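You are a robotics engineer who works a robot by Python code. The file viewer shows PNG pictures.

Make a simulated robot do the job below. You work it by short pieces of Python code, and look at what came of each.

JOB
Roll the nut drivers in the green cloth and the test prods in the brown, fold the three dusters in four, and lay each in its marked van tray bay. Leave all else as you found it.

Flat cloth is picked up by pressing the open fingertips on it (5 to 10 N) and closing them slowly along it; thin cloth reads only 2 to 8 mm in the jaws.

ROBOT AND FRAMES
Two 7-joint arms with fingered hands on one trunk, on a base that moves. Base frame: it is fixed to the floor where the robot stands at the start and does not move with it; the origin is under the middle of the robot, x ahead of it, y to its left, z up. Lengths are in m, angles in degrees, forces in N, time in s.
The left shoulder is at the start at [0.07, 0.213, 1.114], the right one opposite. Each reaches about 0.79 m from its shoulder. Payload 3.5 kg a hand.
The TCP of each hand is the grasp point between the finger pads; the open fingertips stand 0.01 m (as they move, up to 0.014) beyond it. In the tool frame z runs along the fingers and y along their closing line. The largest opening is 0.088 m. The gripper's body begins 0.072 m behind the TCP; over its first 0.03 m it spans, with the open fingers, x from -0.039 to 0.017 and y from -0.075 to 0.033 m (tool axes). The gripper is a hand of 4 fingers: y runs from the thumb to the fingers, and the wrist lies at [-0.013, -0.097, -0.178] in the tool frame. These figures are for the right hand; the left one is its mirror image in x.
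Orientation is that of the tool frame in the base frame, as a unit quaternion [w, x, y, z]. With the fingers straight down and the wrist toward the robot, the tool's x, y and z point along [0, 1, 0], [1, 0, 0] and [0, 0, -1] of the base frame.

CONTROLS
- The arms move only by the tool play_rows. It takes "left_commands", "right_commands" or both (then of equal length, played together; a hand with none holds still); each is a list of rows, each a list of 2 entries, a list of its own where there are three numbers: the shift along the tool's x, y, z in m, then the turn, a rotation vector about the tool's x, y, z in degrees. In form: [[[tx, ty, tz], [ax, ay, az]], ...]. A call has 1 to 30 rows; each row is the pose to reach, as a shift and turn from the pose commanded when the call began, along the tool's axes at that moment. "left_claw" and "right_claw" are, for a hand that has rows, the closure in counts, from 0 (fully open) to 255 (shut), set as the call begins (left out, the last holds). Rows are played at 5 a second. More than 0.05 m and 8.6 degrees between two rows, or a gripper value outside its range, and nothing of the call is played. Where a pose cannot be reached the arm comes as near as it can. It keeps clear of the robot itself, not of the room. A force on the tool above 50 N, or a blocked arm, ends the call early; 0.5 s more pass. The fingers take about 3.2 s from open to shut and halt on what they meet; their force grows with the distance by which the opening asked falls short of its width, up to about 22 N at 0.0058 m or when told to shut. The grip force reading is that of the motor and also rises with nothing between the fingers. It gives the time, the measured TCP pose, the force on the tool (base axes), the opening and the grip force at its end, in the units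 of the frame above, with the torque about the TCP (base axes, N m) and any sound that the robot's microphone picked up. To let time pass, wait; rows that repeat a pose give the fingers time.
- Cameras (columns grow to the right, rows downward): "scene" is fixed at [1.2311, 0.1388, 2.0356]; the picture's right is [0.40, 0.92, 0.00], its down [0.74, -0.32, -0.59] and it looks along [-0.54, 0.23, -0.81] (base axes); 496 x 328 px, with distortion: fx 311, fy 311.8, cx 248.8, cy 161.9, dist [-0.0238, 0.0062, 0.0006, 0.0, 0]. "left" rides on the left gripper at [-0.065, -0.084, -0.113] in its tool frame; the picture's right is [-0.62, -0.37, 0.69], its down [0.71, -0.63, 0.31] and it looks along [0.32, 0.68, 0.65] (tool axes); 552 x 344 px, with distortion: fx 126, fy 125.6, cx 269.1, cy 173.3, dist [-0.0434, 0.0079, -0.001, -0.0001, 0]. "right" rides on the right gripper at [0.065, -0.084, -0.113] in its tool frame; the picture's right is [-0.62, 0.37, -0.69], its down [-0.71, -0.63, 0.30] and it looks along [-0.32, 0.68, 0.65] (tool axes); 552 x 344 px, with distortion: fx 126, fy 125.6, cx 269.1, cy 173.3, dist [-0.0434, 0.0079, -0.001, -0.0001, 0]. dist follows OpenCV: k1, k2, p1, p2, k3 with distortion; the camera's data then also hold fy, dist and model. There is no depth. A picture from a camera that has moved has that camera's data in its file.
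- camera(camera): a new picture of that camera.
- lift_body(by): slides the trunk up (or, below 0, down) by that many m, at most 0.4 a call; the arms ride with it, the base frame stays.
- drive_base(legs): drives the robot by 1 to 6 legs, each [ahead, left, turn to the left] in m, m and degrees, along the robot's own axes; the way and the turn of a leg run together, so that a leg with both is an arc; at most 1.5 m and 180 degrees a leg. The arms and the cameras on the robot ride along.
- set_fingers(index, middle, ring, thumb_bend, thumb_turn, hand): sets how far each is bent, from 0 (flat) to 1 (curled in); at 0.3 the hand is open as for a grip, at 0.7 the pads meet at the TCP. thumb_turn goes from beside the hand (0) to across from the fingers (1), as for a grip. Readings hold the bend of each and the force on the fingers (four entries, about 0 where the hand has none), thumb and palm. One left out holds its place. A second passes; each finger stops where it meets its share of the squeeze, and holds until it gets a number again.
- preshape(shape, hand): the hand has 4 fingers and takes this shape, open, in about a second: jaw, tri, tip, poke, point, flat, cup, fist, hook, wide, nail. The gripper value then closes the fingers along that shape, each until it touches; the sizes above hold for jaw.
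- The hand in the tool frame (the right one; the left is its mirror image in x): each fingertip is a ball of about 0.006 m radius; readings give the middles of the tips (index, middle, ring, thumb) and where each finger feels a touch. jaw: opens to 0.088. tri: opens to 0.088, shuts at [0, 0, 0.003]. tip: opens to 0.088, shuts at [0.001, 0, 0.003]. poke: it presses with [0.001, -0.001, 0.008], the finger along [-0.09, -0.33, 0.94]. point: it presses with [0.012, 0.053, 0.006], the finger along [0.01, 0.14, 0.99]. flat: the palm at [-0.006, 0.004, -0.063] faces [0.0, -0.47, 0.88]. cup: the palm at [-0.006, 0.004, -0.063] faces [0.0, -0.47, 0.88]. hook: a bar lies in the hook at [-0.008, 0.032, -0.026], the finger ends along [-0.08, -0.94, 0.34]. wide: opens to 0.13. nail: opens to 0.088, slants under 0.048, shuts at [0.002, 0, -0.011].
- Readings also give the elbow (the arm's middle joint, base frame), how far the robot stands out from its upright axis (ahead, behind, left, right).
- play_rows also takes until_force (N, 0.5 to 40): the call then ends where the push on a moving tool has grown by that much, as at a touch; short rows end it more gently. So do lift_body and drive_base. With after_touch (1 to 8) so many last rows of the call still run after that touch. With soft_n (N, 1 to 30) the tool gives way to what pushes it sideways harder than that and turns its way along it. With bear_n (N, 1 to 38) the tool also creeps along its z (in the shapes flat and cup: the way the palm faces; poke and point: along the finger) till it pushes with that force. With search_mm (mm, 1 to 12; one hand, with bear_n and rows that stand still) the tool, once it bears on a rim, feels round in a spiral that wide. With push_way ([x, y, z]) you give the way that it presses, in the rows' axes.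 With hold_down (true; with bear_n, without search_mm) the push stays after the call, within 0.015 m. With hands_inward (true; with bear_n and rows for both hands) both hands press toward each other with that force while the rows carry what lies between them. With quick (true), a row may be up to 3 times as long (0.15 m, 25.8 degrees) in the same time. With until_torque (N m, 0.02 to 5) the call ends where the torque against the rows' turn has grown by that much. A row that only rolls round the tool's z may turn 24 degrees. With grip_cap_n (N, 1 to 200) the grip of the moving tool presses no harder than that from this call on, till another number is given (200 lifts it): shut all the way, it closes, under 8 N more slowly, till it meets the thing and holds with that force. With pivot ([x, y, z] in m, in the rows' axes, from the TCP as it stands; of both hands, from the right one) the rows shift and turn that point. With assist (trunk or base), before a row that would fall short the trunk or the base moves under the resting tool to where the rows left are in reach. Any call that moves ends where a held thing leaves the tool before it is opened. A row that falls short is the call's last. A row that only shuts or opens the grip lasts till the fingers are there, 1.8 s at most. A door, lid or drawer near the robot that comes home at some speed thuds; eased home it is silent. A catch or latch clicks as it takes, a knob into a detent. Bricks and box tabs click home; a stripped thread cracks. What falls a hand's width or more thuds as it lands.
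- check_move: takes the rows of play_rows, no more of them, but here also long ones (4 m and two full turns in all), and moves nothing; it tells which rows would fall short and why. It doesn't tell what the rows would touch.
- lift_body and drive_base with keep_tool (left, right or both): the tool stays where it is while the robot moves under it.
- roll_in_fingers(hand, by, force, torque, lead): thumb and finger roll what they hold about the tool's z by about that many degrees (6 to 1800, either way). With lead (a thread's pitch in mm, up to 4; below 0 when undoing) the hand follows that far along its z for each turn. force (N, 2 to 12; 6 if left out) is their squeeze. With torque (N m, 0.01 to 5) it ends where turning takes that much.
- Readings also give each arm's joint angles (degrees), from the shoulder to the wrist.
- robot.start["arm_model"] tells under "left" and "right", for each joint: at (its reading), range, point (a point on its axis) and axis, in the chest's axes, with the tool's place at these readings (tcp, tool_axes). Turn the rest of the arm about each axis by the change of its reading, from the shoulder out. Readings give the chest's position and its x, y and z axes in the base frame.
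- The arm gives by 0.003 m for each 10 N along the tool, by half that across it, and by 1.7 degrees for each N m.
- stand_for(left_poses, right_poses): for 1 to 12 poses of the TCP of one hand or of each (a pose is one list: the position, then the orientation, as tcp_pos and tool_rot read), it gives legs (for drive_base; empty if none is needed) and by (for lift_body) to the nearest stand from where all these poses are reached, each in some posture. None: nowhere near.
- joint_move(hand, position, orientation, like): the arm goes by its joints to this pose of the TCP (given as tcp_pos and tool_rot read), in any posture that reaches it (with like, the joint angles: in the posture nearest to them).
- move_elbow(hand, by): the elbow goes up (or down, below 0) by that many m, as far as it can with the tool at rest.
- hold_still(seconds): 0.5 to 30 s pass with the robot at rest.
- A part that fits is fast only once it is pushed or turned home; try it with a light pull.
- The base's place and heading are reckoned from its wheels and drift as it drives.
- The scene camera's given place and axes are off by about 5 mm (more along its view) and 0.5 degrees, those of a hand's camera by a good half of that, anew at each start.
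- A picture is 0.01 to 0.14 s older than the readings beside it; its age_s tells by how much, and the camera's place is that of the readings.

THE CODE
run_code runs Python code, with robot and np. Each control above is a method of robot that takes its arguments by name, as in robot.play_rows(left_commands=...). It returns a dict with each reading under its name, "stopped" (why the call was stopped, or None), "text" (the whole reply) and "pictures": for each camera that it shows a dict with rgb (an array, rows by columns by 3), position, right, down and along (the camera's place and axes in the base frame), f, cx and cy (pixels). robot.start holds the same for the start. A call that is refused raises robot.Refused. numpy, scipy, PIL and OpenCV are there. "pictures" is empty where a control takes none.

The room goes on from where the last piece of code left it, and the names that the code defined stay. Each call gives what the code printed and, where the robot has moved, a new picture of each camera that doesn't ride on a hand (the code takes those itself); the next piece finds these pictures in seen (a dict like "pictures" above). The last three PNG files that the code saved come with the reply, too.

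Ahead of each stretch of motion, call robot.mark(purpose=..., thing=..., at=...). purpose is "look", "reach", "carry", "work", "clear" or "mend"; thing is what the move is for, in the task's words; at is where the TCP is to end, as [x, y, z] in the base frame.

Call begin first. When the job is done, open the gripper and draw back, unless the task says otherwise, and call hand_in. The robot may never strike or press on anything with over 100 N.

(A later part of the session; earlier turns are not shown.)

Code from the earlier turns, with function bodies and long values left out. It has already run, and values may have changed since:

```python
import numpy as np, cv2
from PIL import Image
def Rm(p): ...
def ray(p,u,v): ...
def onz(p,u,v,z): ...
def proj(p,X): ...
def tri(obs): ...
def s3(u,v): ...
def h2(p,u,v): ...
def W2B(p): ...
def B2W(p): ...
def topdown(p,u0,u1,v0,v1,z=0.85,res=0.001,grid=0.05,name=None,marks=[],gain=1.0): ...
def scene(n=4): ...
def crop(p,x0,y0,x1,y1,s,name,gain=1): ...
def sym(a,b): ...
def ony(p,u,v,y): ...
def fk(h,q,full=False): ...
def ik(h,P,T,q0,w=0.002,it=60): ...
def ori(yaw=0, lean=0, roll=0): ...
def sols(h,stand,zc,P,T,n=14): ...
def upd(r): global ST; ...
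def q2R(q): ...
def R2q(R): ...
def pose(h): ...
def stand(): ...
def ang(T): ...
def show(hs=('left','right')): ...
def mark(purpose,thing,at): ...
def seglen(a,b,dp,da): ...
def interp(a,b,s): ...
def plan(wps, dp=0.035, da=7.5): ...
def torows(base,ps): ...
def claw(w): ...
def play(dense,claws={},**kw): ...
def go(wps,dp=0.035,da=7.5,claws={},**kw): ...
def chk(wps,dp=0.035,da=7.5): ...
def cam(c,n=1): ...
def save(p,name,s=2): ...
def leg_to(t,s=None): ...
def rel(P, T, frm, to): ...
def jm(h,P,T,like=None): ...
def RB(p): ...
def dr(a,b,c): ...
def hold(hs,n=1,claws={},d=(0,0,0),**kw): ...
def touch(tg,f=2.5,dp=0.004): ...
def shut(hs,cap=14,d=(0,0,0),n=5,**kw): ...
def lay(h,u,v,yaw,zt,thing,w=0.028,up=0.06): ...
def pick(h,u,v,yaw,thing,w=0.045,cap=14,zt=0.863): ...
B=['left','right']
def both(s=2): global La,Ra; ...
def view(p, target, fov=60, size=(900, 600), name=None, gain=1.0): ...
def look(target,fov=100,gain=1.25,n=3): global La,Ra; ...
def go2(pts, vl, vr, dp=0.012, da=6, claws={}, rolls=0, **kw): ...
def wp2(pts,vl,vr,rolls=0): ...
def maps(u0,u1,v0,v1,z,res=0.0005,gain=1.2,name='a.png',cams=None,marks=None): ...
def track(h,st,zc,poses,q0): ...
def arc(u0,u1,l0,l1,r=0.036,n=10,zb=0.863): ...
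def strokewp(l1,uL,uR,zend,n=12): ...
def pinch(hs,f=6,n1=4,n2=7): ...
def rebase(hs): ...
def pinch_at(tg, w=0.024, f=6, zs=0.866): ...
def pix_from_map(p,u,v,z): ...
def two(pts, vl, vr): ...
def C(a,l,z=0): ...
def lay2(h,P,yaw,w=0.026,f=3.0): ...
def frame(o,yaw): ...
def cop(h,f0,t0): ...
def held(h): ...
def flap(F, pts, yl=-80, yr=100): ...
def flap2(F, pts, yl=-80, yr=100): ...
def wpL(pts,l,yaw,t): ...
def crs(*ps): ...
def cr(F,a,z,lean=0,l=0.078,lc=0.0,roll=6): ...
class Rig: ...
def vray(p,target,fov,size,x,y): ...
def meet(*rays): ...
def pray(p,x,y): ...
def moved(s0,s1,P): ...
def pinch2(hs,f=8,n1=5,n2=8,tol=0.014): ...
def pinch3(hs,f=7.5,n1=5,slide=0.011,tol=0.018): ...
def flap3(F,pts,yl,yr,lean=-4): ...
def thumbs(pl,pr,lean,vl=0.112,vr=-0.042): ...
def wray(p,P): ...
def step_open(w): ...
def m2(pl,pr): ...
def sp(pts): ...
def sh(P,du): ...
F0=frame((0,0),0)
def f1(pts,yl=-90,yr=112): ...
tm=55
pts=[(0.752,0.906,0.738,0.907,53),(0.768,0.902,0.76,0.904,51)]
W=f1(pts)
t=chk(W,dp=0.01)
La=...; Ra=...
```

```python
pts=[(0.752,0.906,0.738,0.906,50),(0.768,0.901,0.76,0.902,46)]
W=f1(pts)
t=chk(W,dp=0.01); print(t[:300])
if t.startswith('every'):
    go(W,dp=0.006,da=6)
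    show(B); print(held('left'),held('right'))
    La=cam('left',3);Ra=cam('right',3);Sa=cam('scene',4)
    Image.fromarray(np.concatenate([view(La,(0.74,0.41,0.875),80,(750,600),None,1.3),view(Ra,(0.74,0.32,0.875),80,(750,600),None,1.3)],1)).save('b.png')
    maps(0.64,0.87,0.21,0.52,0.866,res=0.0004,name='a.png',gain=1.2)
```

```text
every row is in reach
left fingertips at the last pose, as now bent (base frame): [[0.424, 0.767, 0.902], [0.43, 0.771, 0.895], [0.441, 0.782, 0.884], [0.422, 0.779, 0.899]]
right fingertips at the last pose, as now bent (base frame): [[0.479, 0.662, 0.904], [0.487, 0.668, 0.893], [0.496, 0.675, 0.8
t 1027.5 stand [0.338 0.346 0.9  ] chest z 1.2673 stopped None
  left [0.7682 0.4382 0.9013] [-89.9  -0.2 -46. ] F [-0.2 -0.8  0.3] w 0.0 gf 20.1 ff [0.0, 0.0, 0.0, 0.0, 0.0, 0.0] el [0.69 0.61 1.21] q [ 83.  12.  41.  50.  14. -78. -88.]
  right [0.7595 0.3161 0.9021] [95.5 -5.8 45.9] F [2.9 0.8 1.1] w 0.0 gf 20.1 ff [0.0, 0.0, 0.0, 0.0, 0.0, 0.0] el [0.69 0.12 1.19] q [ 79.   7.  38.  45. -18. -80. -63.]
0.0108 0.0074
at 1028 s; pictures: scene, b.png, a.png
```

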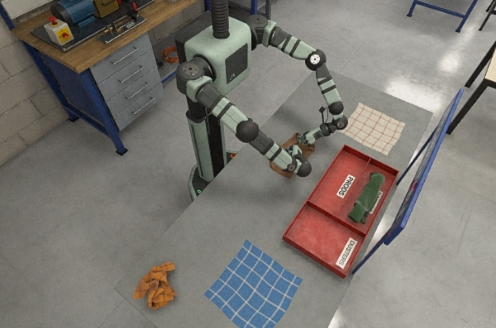

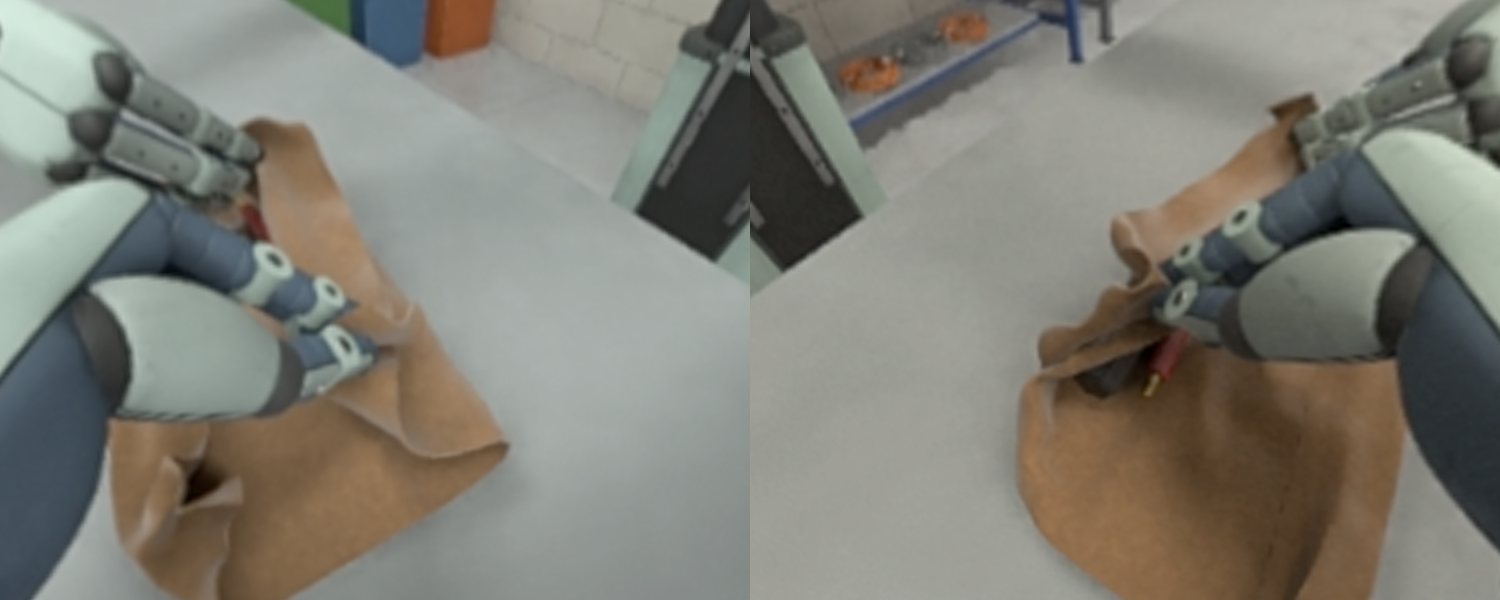

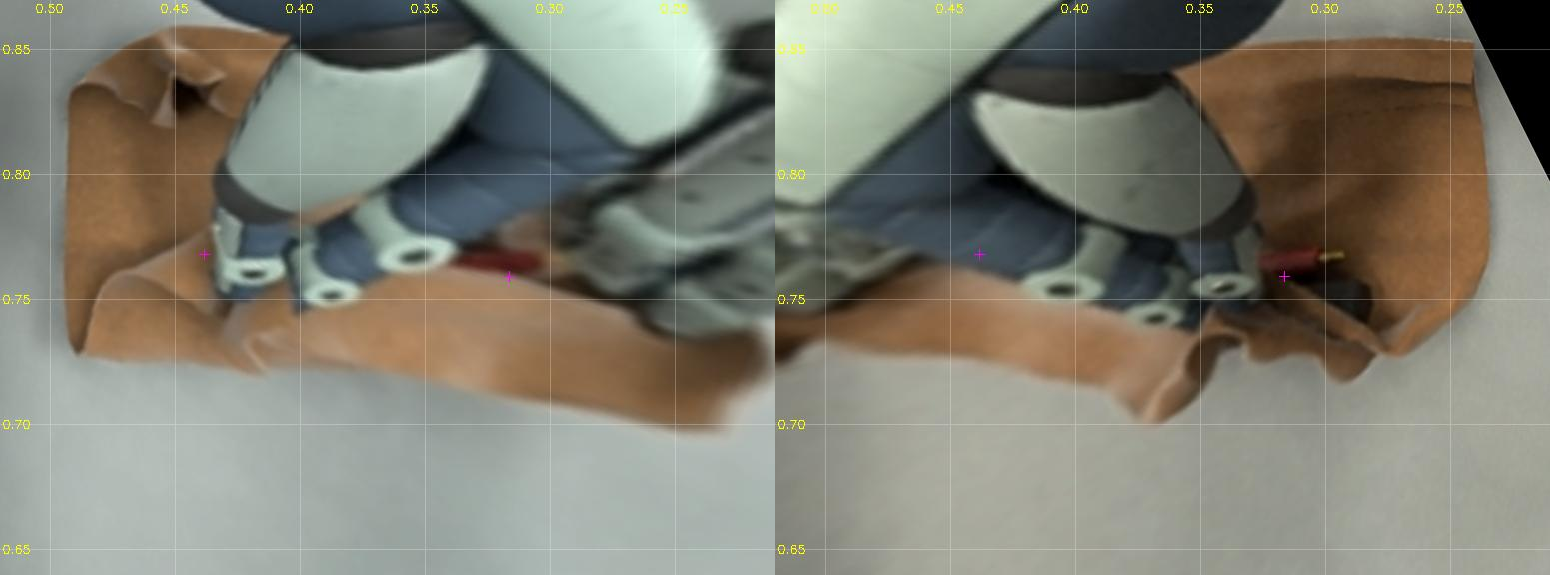

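```python
mark('clear','brown cloth',(0.80,0.375,0.925))
hold(B,4,{h:claw(0.024) for h in B})
W={'left':[((0.785,0.441,0.912),F0.tilt(ori(-90),38)),((0.80,0.462,0.93),F0.tilt(ori(-86),10))],'right':[((0.778,0.313,0.912),F0.tilt(ori(96),38)),((0.80,0.275,0.93),F0.tilt(ori(88),10))]}
t=chk(W,dp=0.01); print(t[:300])
go(W,dp=0.015,da=7)
show(B)
La=cam('left',3);Ra=cam('right',3);Sa=cam('scene',4)
Image.fromarray(np.concatenate([view(La,(0.77,0.40,0.865),85,(750,600),None,1.3),view(Ra,(0.77,0.33,0.865),85,(750,600),None,1.3)],1)).save('b.png')
maps(0.66,0.92,0.21,0.52,0.866,res=0.0004,name='a.png',gain=1.2)
```

```text
every row is in reach
left fingertips at the last pose, as now bent (base frame): [[0.449, 0.792, 0.927], [0.46, 0.8, 0.925], [0.472, 0.808, 0.925], [0.432, 0.825, 0.927]]
right fingertips at the last pose, as now bent (base frame): [[0.527, 0.664, 0.927], [0.538, 0.672, 0.926], [0.551, 0.678, 0.927
t 1031.1 stand [0.338 0.346 0.9  ] chest z 1.2684 stopped None
  left [0.7997 0.4616 0.9297] [-86.3   0.6  -9.9] F [-0.1 -0.   0.2] w 0.0224 gf 0.1 ff [0.0, 0.1, 0.1, 0.0, 0.1, 0.1] el [0.66 0.69 1.31] q [ 104.   30.   39.   90.   13.  -34. -101.]
  right [0.7999 0.2747 0.931 ] [87.9  0.6  9.9] F [ 1.  -0.4  0.5] w 0.0241 gf 0.0 ff [0.0, 0.0, 0.0, 0.1, 0.0, 0.1] el [0.69 0.08 1.34] q [110.  12.  16.  89. -20. -30. -79.]
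at 1031 s; pictures: scene, b.png, a.png
```

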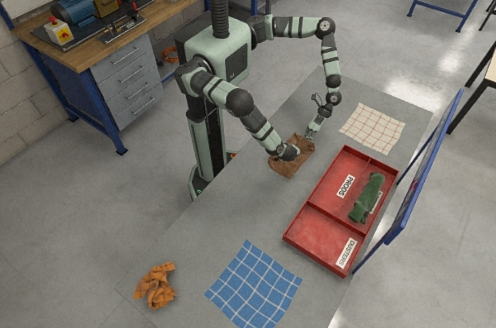

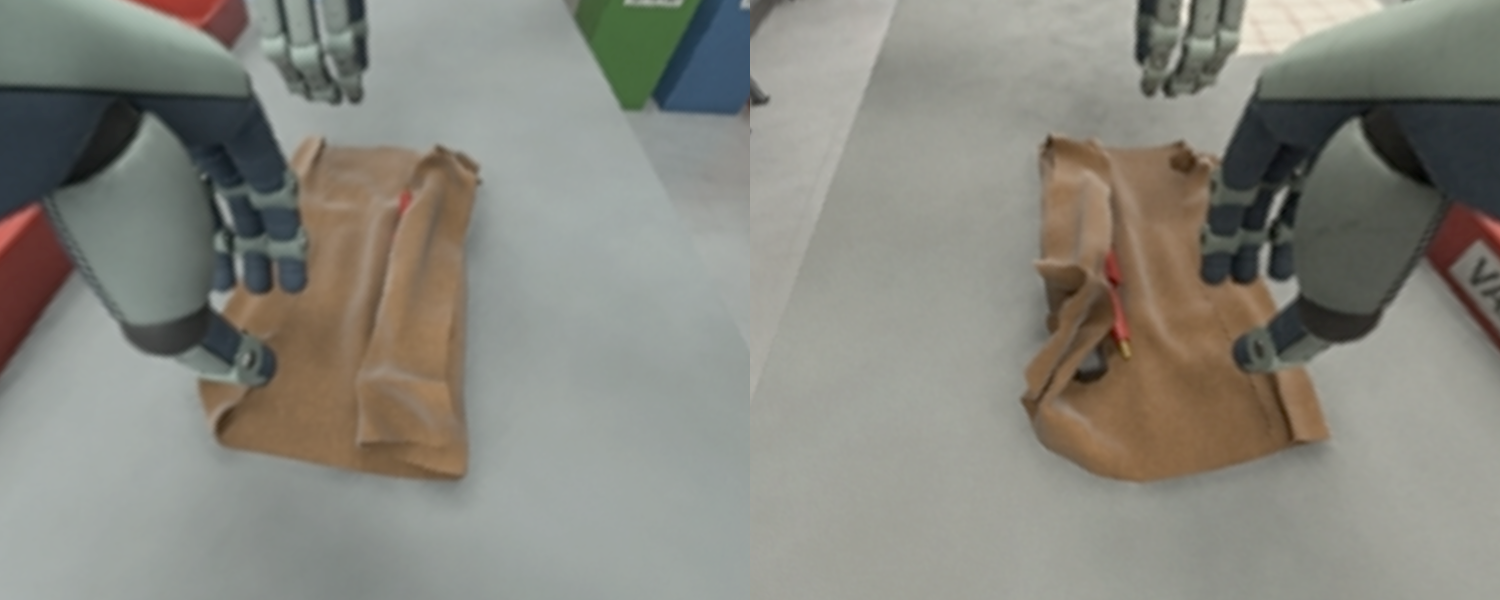

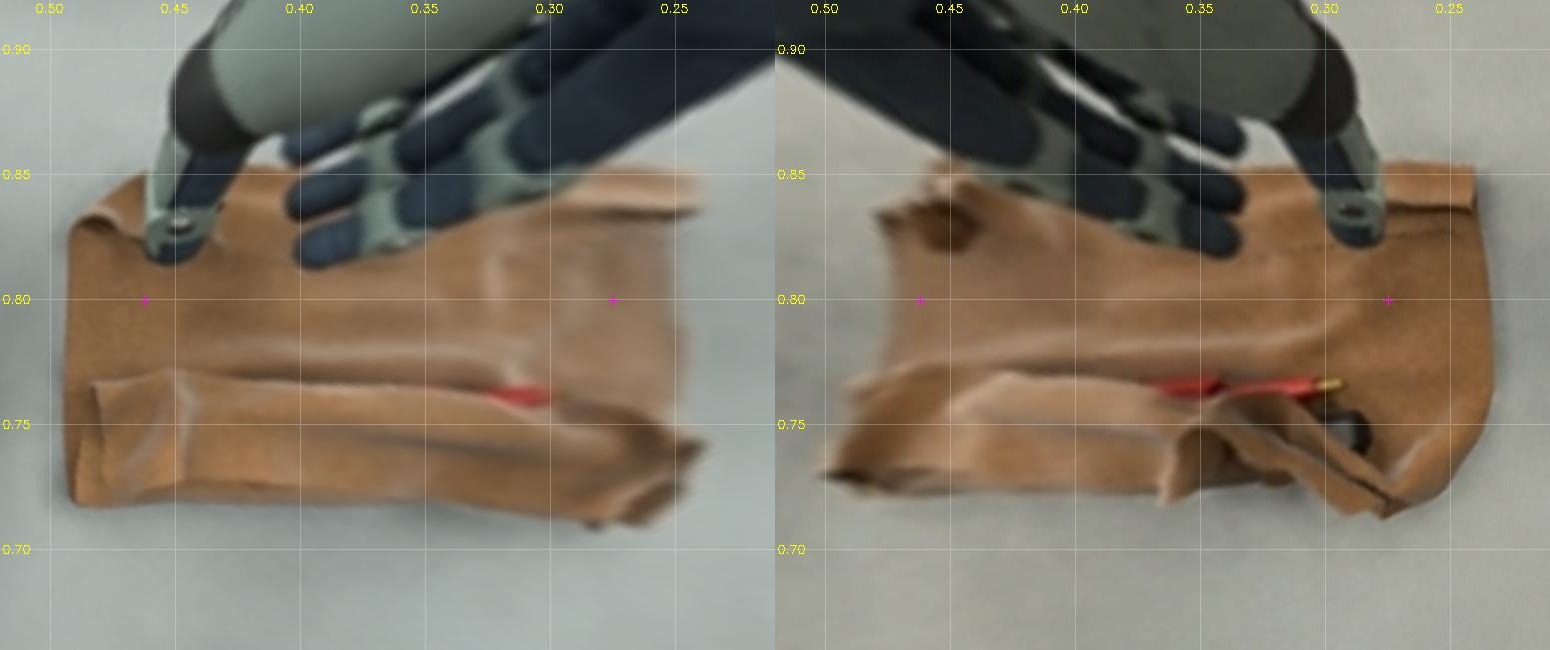

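```python
La=cam('left',8);Ra=cam('right',8)
tl=(0.745,0.39,0.875);tr=(0.745,0.36,0.875)
a=view(La,tl,55,(750,800),None,1.4); b=view(Ra,tr,55,(750,800),None,1.4)
Image.fromarray(np.concatenate([a,b],1)).save('b.png')
print(B2W(La['position']),B2W(Ra['position']))
for pl,pr in [((480,165),(287,262)),((440,147),(335,265)),((445,385),(297,140))]:
    print(meet(vray(La,(0.77,0.40,0.865),85,(750,600),*pl),vray(Ra,(0.77,0.33,0.865),85,(750,600),*pr)))
```

```text
[0.75023546 0.54097204 1.0538    ] [0.75287914 0.19364876 1.0545    ]
(array([0.7228, 0.3265, 0.9088]), [0.0048, 0.0048])
(array([0.7462, 0.3172, 0.9133]), [0.0039, 0.0039])
(array([0.7307, 0.4589, 0.8874]), [0.0001, 0.0001])
at 1031 s; pictures: b.png
```

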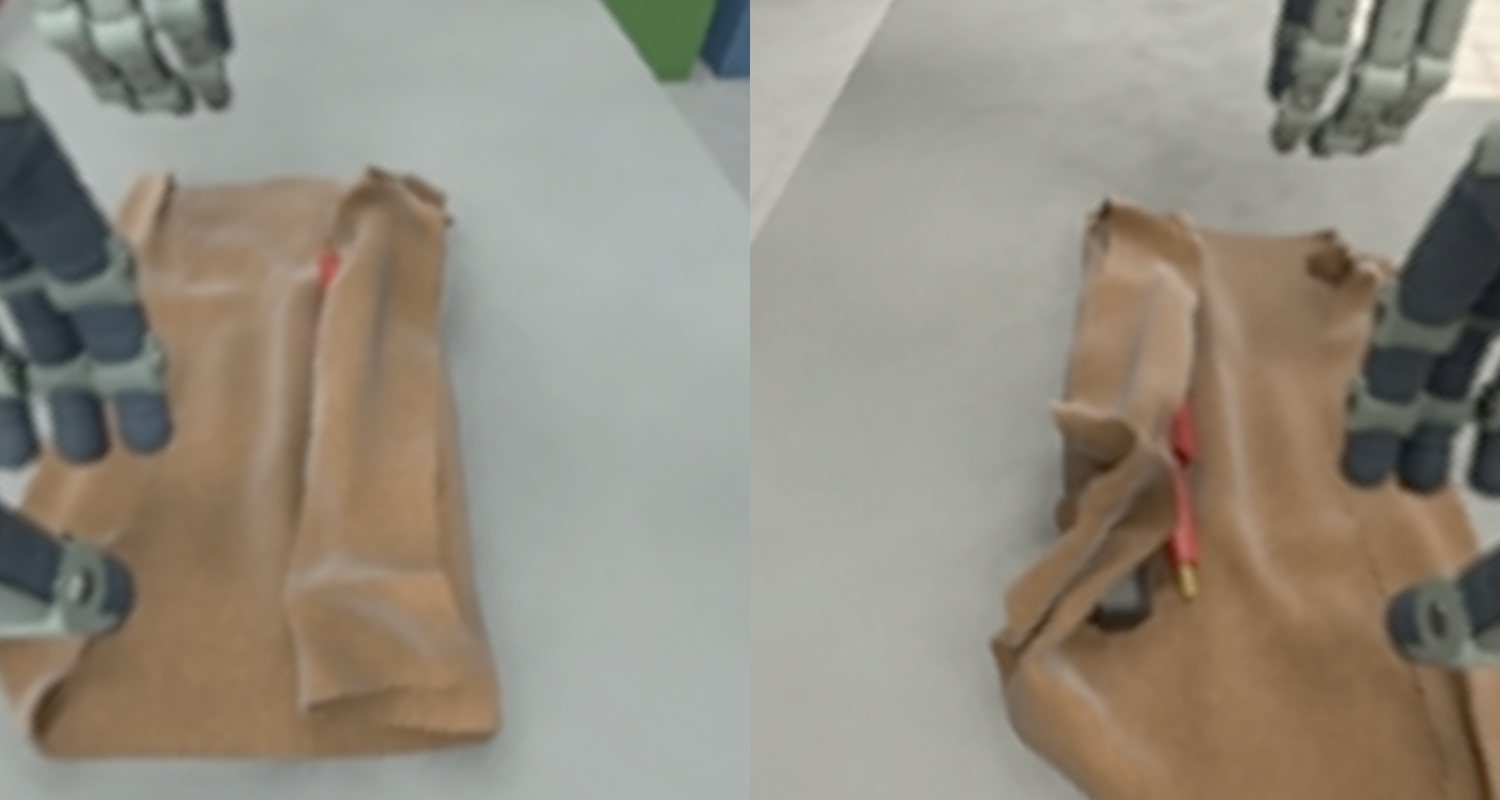

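```python
TR=ori(90,0)
mark('work','test prods',(0.762,0.346,0.868))
W={'right':[((0.797,0.335,0.905),TR),((0.797,0.346,0.885),TR),((0.795,0.346,0.8685),TR)],'left':[((0.76,0.49,0.925),ori(-88)),((0.72,0.495,0.915),ori(-88)),((0.69,0.495,0.91),ori(-88))]}
t=chk(W,dp=0.02); print(t[:300])
if t.startswith('every'):
    go(W,dp=[0.022,0.02,0.015],claws={'left':claw(0.06)})
    go({'right':[((0.76,0.346,0.8685),TR)]},dp=0.005,until_force=5)
    show(B)
    La=cam('left',3);Ra=cam('right',3);Sa=cam('scene',4)
    Image.fromarray(np.concatenate([view(La,(0.74,0.40,0.865),75,(750,600),None,1.3),view(Ra,(0.74,0.33,0.865),100,(750,600),None,1.3)],1)).save('b.png')
    maps(0.66,0.92,0.21,0.52,0.864,res=0.0004,name='a.png',gain=1.2)
```

```text
every row is in reach
left fingertips at the last pose, as now bent (base frame): [[0.338, 0.763, 0.907], [0.35, 0.771, 0.907], [0.361, 0.779, 0.909], [0.322, 0.797, 0.907]]
right fingertips at the last pose, as now bent (base frame): [[0.485, 0.722, 0.864], [0.497, 0.73, 0.865], [0.509, 0.737, 0.86
t 1036.5 stand [0.338 0.346 0.9  ] chest z 1.2657 stopped None
  left [0.6898 0.4955 0.9101] [-87.7   0.2  -0.3] F [ 0.2 -0.1  0. ] w 0.0617 gf 0.1 ff [0.1, 0.0, 0.0, 0.0, 0.0, 0.1] el [0.61 0.76 1.32] q [ 110.   46.   29.  120.    9.   -8. -116.]
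  right [0.7613 0.3453 0.8687] [90.   0.1 -0.2] F [ 0.3 -0.5  0.7] w 0.0257 gf 0.0 ff [0.0, 0.1, 0.0, 0.0, 0.0, 0.0] el [0.7  0.13 1.31] q [104.   2.  18.  95. -19.  -6. -84.]
at 1036 s; pictures: scene, b.png, a.png
```

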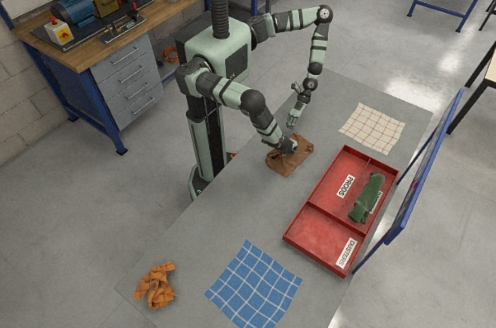

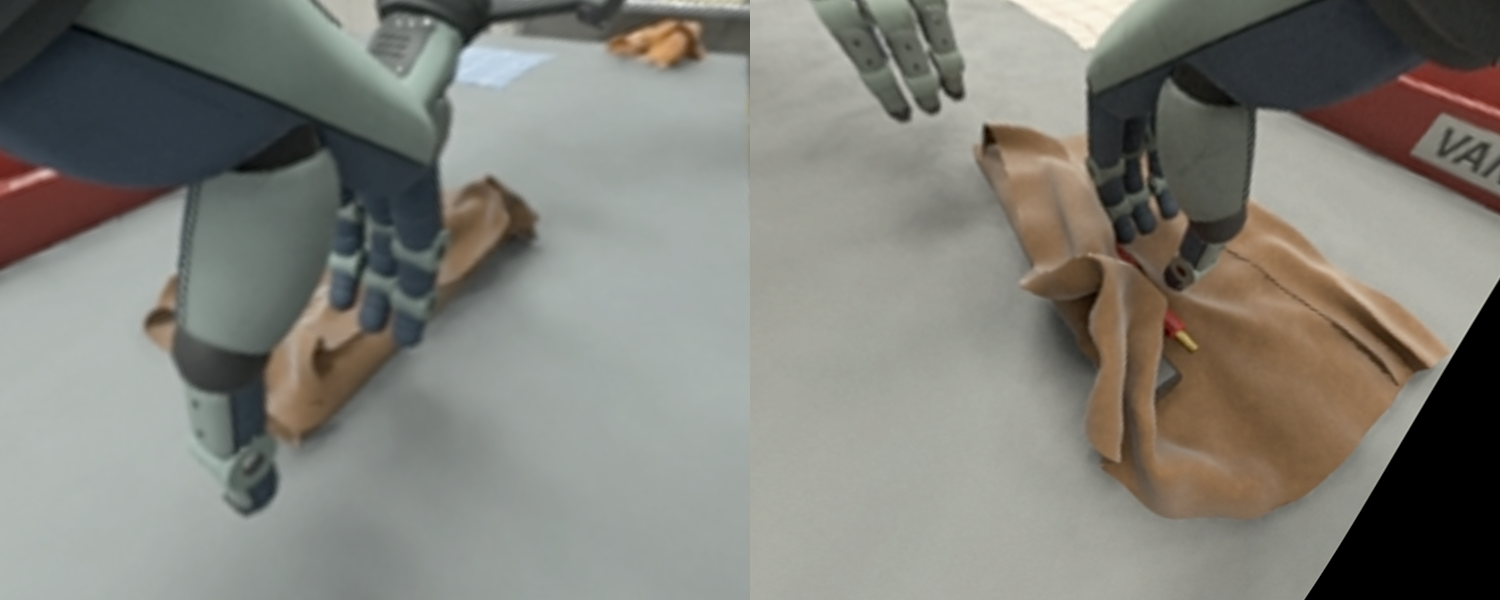

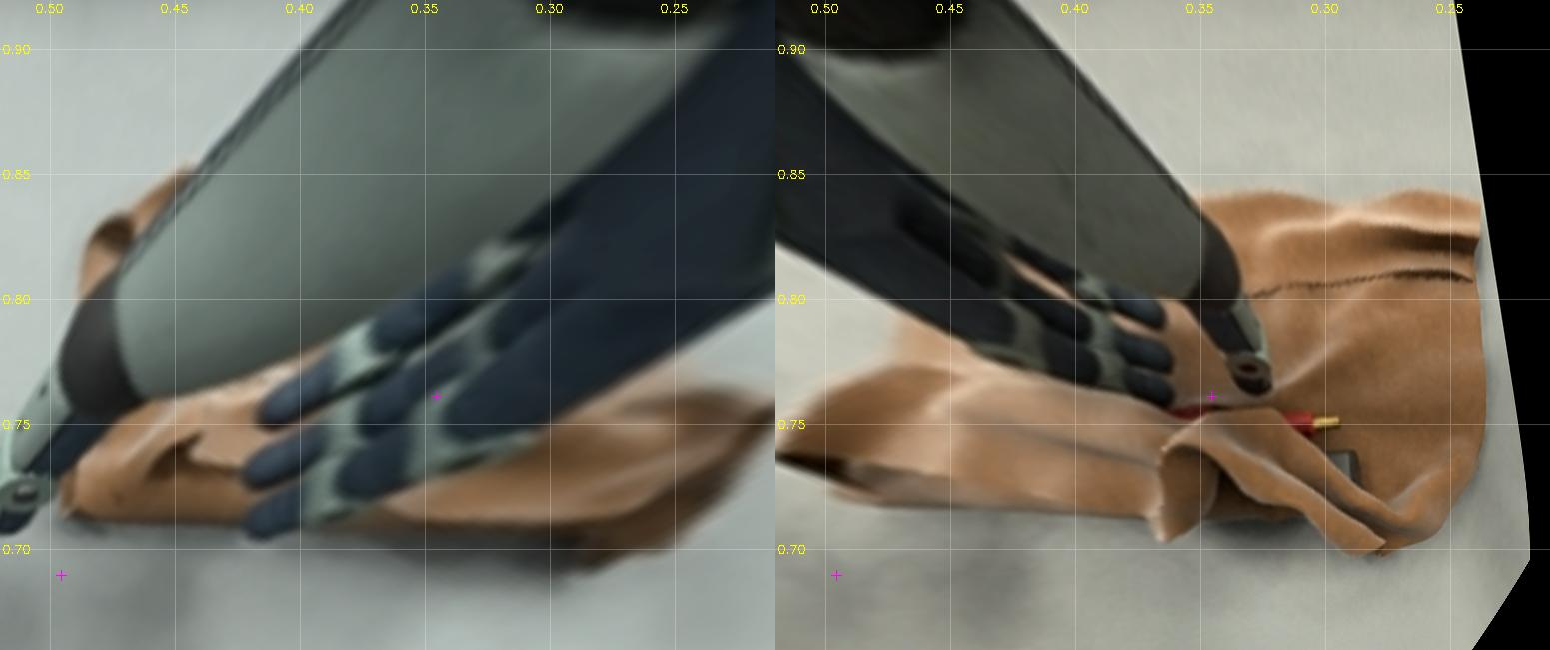

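```python
TL=ori(-90,0)
mark('work','brown cloth',(0.79,0.395,0.876))
W={'right':[((0.768,0.345,0.905),TR),((0.81,0.24,0.925),ori(50)),((0.835,0.195,0.92),ori(15,0,4))],
   'left':[((0.685,0.49,0.91),TL),((0.67,0.45,0.905),TL),((0.668,0.397,0.884),TL)]}
W2={'left':[((0.69,0.397,0.884),TL),((0.705,0.397,0.887),TL),((0.772,0.397,0.887),TL),((0.79,0.397,0.876),TL)]}
t=chk(W,dp=0.02); print(t[:300])
if t.startswith('every'):
    go(W,dp=[0.018,0.025,0.02],da=8,claws={'left':claw(0.088),'right':claw(0.04)})
    go(W2,dp=0.008,until_force=5)
    show(B)
    La=cam('left',3);Ra=cam('right',3);Sa=cam('scene',4)
    Image.fromarray(np.concatenate([view(La,(0.76,0.39,0.865),100,(750,600),None,1.3),view(Ra,(0.76,0.34,0.865),70,(750,600),None,1.3)],1)).save('b.png')
    maps(0.66,0.92,0.21,0.52,0.864,res=0.0004,name='a.png',gain=1.2)
```

```text
every row is in reach
left fingertips at the last pose, as now bent (base frame): [[0.379, 0.652, 0.88], [0.391, 0.659, 0.88], [0.403, 0.666, 0.884], [0.345, 0.717, 0.881]]
right fingertips at the last pose, as now bent (base frame): [[0.62, 0.618, 0.917], [0.632, 0.609, 0.916], [0.641, 0.598, 0.918
t 1045.9 stand [0.338 0.346 0.9  ] chest z 1.2686 stopped None
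  left [0.7904 0.397  0.8766] [-89.8   0.2   0.1] F [ 0.1 -0.1  0.2] w 0.0832 gf 0.1 ff [0.0, 0.1, 0.0, 0.1, 0.0, 0.0] el [0.68 0.66 1.27] q [  96.   22.   41.   91.    8.  -16. -106.]
  right [0.8357 0.1945 0.92  ] [15.2  0.1  4. ] F [ 0.8 -0.4  0.3] w 0.0389 gf 0.0 ff [0.0, 0.0, 0.1, 0.1, 0.0, 0.0] el [0.67 0.04 1.36] q [116.  21.  18. 112.   3.  27. -30.]
at 1046 s; pictures: scene, b.png, a.png
```

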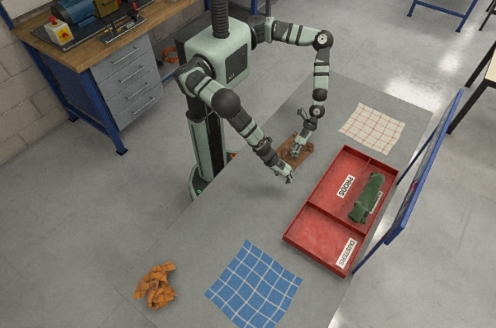

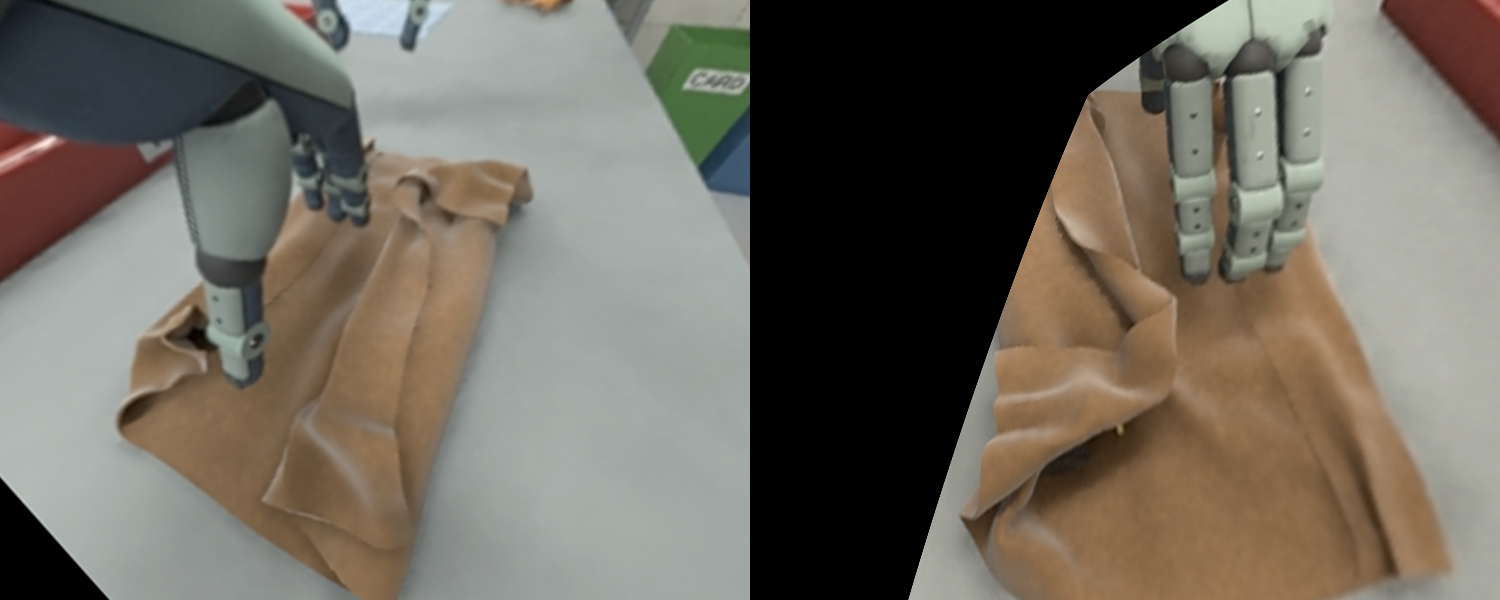

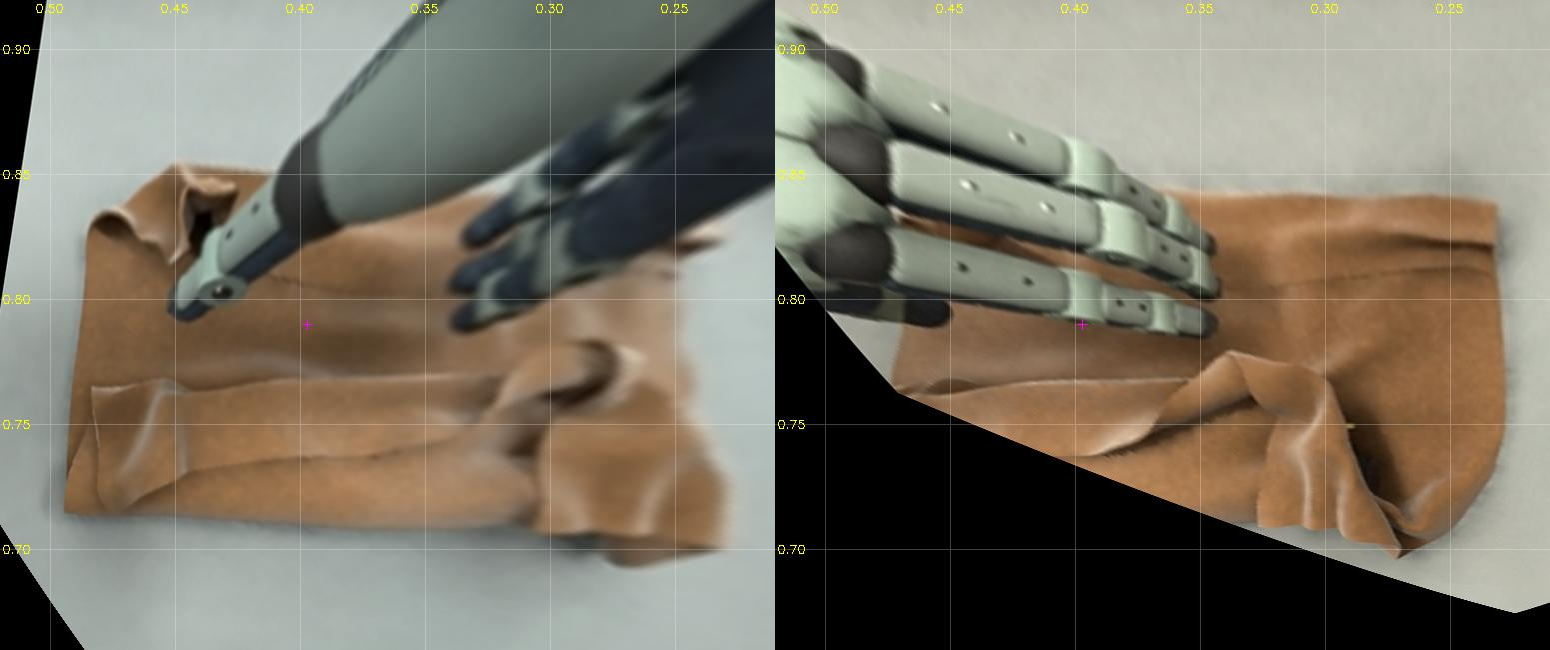

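```python
mark('reach','brown cloth',(0.832,0.36,0.87))
TL=ori(0,0,-4);TR=ori(-2,0,4)
W={'left':[((0.792,0.405,0.905),ori(-85)),((0.815,0.44,0.915),ori(-40,0,-2)),((0.834,0.444,0.90),TL)],
   'right':[((0.835,0.205,0.92),ori(12,0,4)),((0.833,0.24,0.912),ori(5,0,4)),((0.83,0.27,0.90),TR)]}
t=chk(W,dp=0.02); print(t[:300])
if t.startswith('every'):
    go(W,dp=[0.015,0.02,0.02],da=8,claws={'left':claw(0.044),'right':claw(0.036)})
    show(B)
    La=cam('left',6);Ra=cam('right',6)
    Image.fromarray(np.concatenate([view(La,(0.825,0.39,0.865),80,(750,600),None,1.3),view(Ra,(0.825,0.32,0.865),80,(750,600),None,1.3)],1)).save('b.png')
    maps(0.70,0.90,0.21,0.52,0.862,res=0.0004,name='a.png',gain=1.2)
```

```text
every row is in reach
left fingertips at the last pose, as now bent (base frame): [[0.526, 0.833, 0.898], [0.52, 0.846, 0.895], [0.512, 0.858, 0.898], [0.439, 0.786, 0.899]]
right fingertips at the last pose, as now bent (base frame): [[0.588, 0.681, 0.896], [0.595, 0.668, 0.896], [0.602, 0.655, 0.8
t 1049.4 stand [0.338 0.346 0.9  ] chest z 1.2686 stopped None
  left [0.8342 0.4439 0.9002] [ 0.1 -0.1 -4.4] F [ 0.2 -0.1  0.4] w 0.0439 gf 0.0 ff [0.0, 0.1, 0.0, 0.0, 0.1, 0.1] el [0.68 0.67 1.27] q [ 94.  26.  56. 107.  43.  41. -18.]
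  right [0.8297 0.2704 0.8997] [-2.1  0.1  4. ] F [ 0.6 -0.9  0.1] w 0.0356 gf 0.0 ff [0.0, 0.0, 0.0, 0.0, 0.0, 0.0] el [0.7  0.13 1.34] q [108.   4.  33. 107.  34.  34.  10.]
at 1049 s; pictures: scene, b.png, a.png
```

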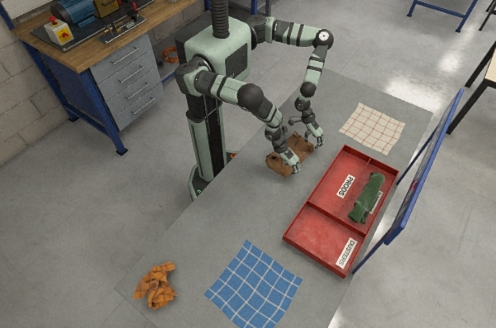

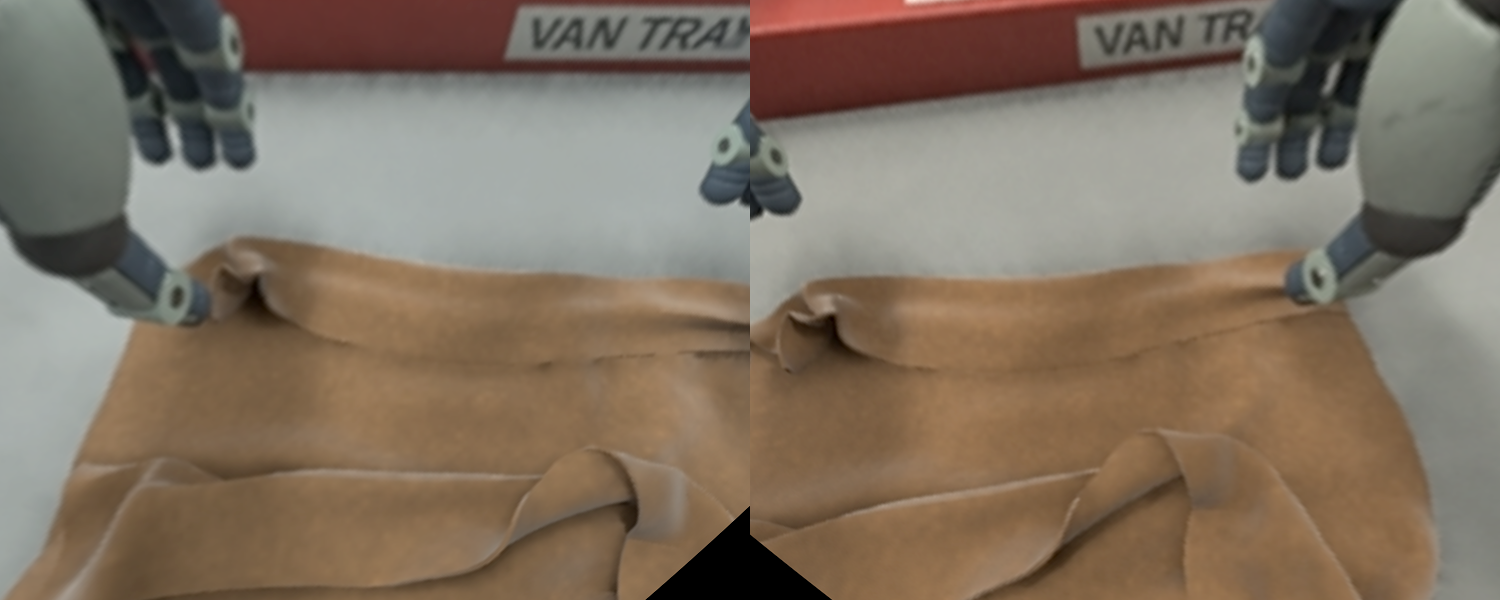

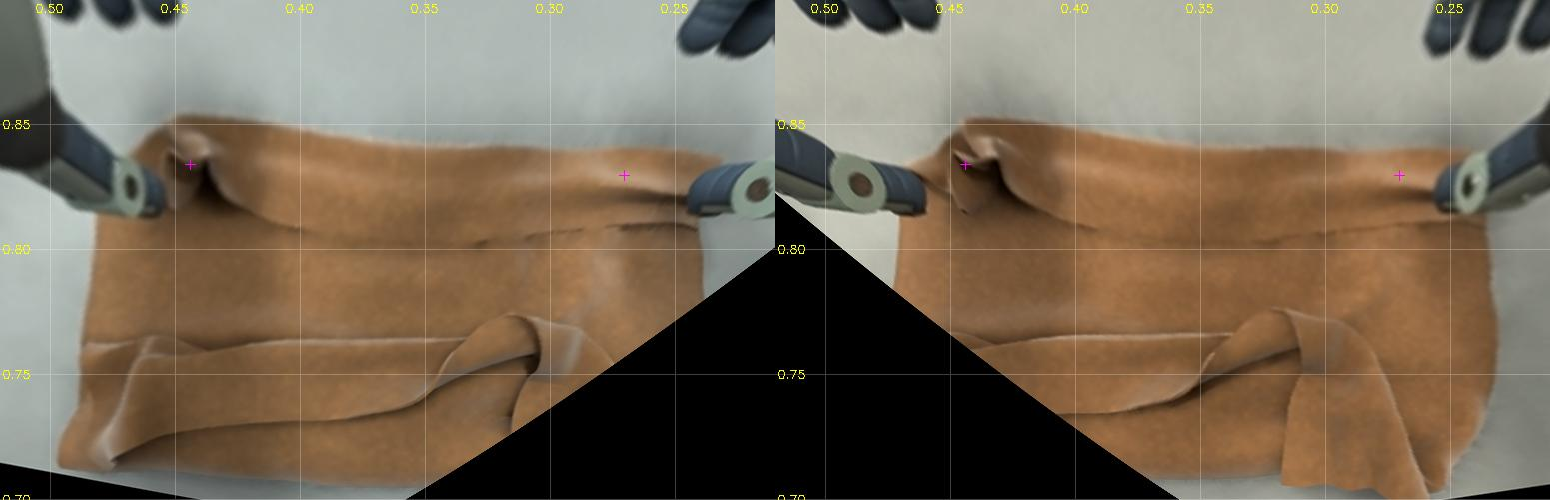

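```python
TL=ori(0,3,-2);TR=ori(-2,3,2)
go({'left':[((0.833,0.438,0.877),TL),((0.833,0.438,0.8645),TL)],'right':[((0.826,0.266,0.878),TR),((0.826,0.266,0.8665),TR)]},dp=[0.015,0.007],until_force=4)
show(B)
hold(B,8,{'left':255,'right':255},grip_cap_n=20); show(B); print(held('left'),held('right'))
mark('work','brown cloth',(0.72,0.355,0.90))
go({'left':[((0.828,0.438,0.89),TL)],'right':[((0.821,0.266,0.892),TR)]},dp=0.008)
show(B); print(held('left'),held('right'))
La=cam('left',3);Ra=cam('right',3)
Image.fromarray(np.concatenate([view(La,(0.81,0.39,0.875),85,(750,600),None,1.3),view(Ra,(0.81,0.32,0.875),85,(750,600),None,1.3)],1)).save('b.png')
```

```text
t 1051.5 stand [0.338 0.346 0.9  ] chest z 1.2686 stopped None
  left [0.8327 0.4389 0.8639] [ 0.1  3.  -1.8] F [ 0.1 -0.1  0.1] w 0.0439 gf 0.1 ff [0.0, 0.0, 0.0, 0.0, 0.0, 0.0] el [0.69 0.64 1.25] q [ 90.  21.  54. 100.  43.  39. -18.]
  right [0.8257 0.2656 0.8664] [-2.1  2.6  1.9] F [ 0.7 -0.6  0.7] w 0.0356 gf 0.1 ff [0.0, 0.1, 0.1, 0.1, 0.0, 0.1] el [0.7  0.14 1.31] q [103.   2.  31. 102.  34.  32.   9.]
t 1055.5 stand [0.338 0.346 0.9  ] chest z 1.2686 stopped None
  left [0.8328 0.439  0.8645] [ 0.1  2.9 -1.8] F [ 0.2 -0.2  1.7] w 0.0 gf 19.5 ff [0.0, 0.0, 0.0, 0.0, 0.0, 0.1] el [0.69 0.64 1.25] q [ 90.  21.  54. 100.  43.  38. -18.]
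  right [0.8257 0.2658 0.8667] [-2.1  2.6  1.9] F [ 0.3 -0.2  1. ] w 0.0 gf 20.2 ff [0.0, 0.1, 0.0, 0.0, 0.1, 0.0] el [0.7  0.14 1.31] q [103.   2.  31. 102.  34.  32.   8.]
0.0086 -0.0016
t 1056.9 stand [0.338 0.346 0.9  ] chest z 1.2696 stopped None
  left [0.8276 0.4376 0.8893] [ 0.1  3.2 -2.2] F [0.3 0.1 0.2] w 0.0 gf 19.7 ff [0.1, 0.1, 0.1, 0.0, 0.1, 0.1] el [0.68 0.65 1.26] q [ 92.  23.  57. 103.  48.  38. -15.]
  right [0.8216 0.2662 0.8919] [-2.1  3.4  2. ] F [ 0.6 -0.4  0.2] w 0.0 gf 19.9 ff [0.0, 0.0, 0.0, 0.1, 0.0, 0.0] el [0.7  0.13 1.33] q [107.   3.  33. 106.  36.  30.  10.]
0.0086 -0.0016
at 1057 s; pictures: scene, b.png
```

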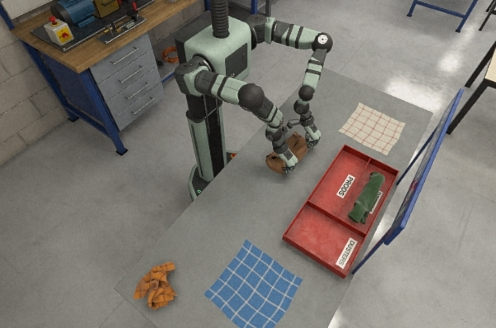

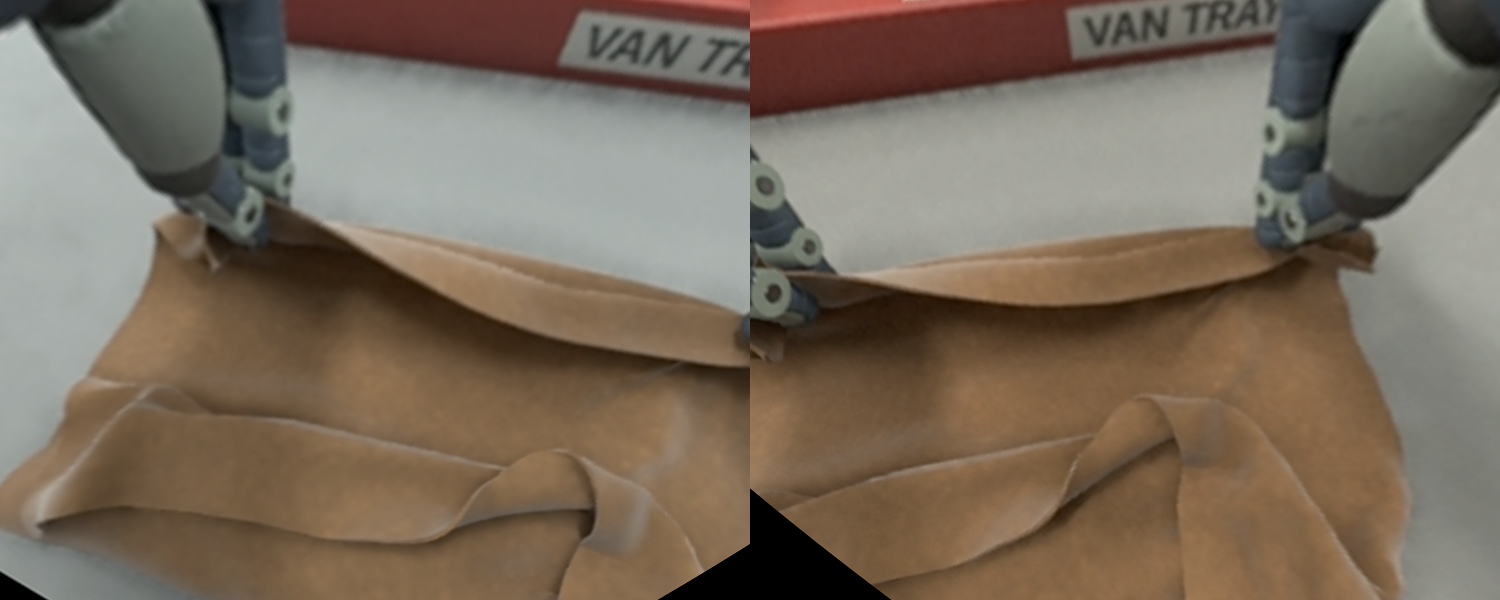

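```python
def f2(pts): return {'left':[((ul,0.438,zl),ori(0,l,-3)) for ul,zl,ur,zr,l in pts],'right':[((ur,0.268,zr),ori(-1,l,3)) for ul,zl,ur,zr,l in pts]}
W=f2([(0.805,0.918,0.80,0.915,3),(0.768,0.933,0.765,0.926,3),(0.735,0.927,0.735,0.92,2),(0.71,0.91,0.713,0.905,0)])
t=chk(W,dp=0.012); print(t[:300])
if t.startswith('every'):
    go(W,dp=0.011)
    show(B); print(held('left'),held('right'))
    La=cam('left',3);Ra=cam('right',3);Sa=cam('scene',5)
    Image.fromarray(np.concatenate([view(La,(0.72,0.39,0.875),95,(750,600),None,1.3),view(Ra,(0.72,0.32,0.875),95,(750,600),None,1.3)],1)).save('b.png')
    crop(Sa,255,120,320,180,14,'c.png',1.4)
```

```text
every row is in reach
left fingertips at the last pose, as now bent (base frame): [[0.384, 0.739, 0.908], [0.377, 0.751, 0.905], [0.366, 0.762, 0.909], [0.374, 0.738, 0.906]]
right fingertips at the last pose, as now bent (base frame): [[0.464, 0.602, 0.904], [0.476, 0.593, 0.9], [0.48, 0.579, 0.904
t 1060.8 stand [0.338 0.346 0.9  ] chest z 1.2677 stopped None
  left [0.7105 0.4375 0.9103] [-0.1  0.2 -2.7] F [ 0.2 -0.   0.1] w 0.0 gf 20.2 ff [0.1, 0.0, 0.1, 0.1, 0.1, 0.1] el [0.7  0.61 1.28] q [ 96.  13.  52. 130.  72.  53.  29.]
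  right [0.7136 0.267  0.905 ] [-0.9 -0.5  2.9] F [ 0.8 -0.7  0.2] w 0.0 gf 19.7 ff [0.0, 0.1, 0.0, 0.1, 0.0, 0.1] el [0.69 0.19 1.33] q [107.  -7.  36. 129.  57.  48.  45.]
0.0086 -0.0026
at 1061 s; pictures: scene, b.png, c.png
```

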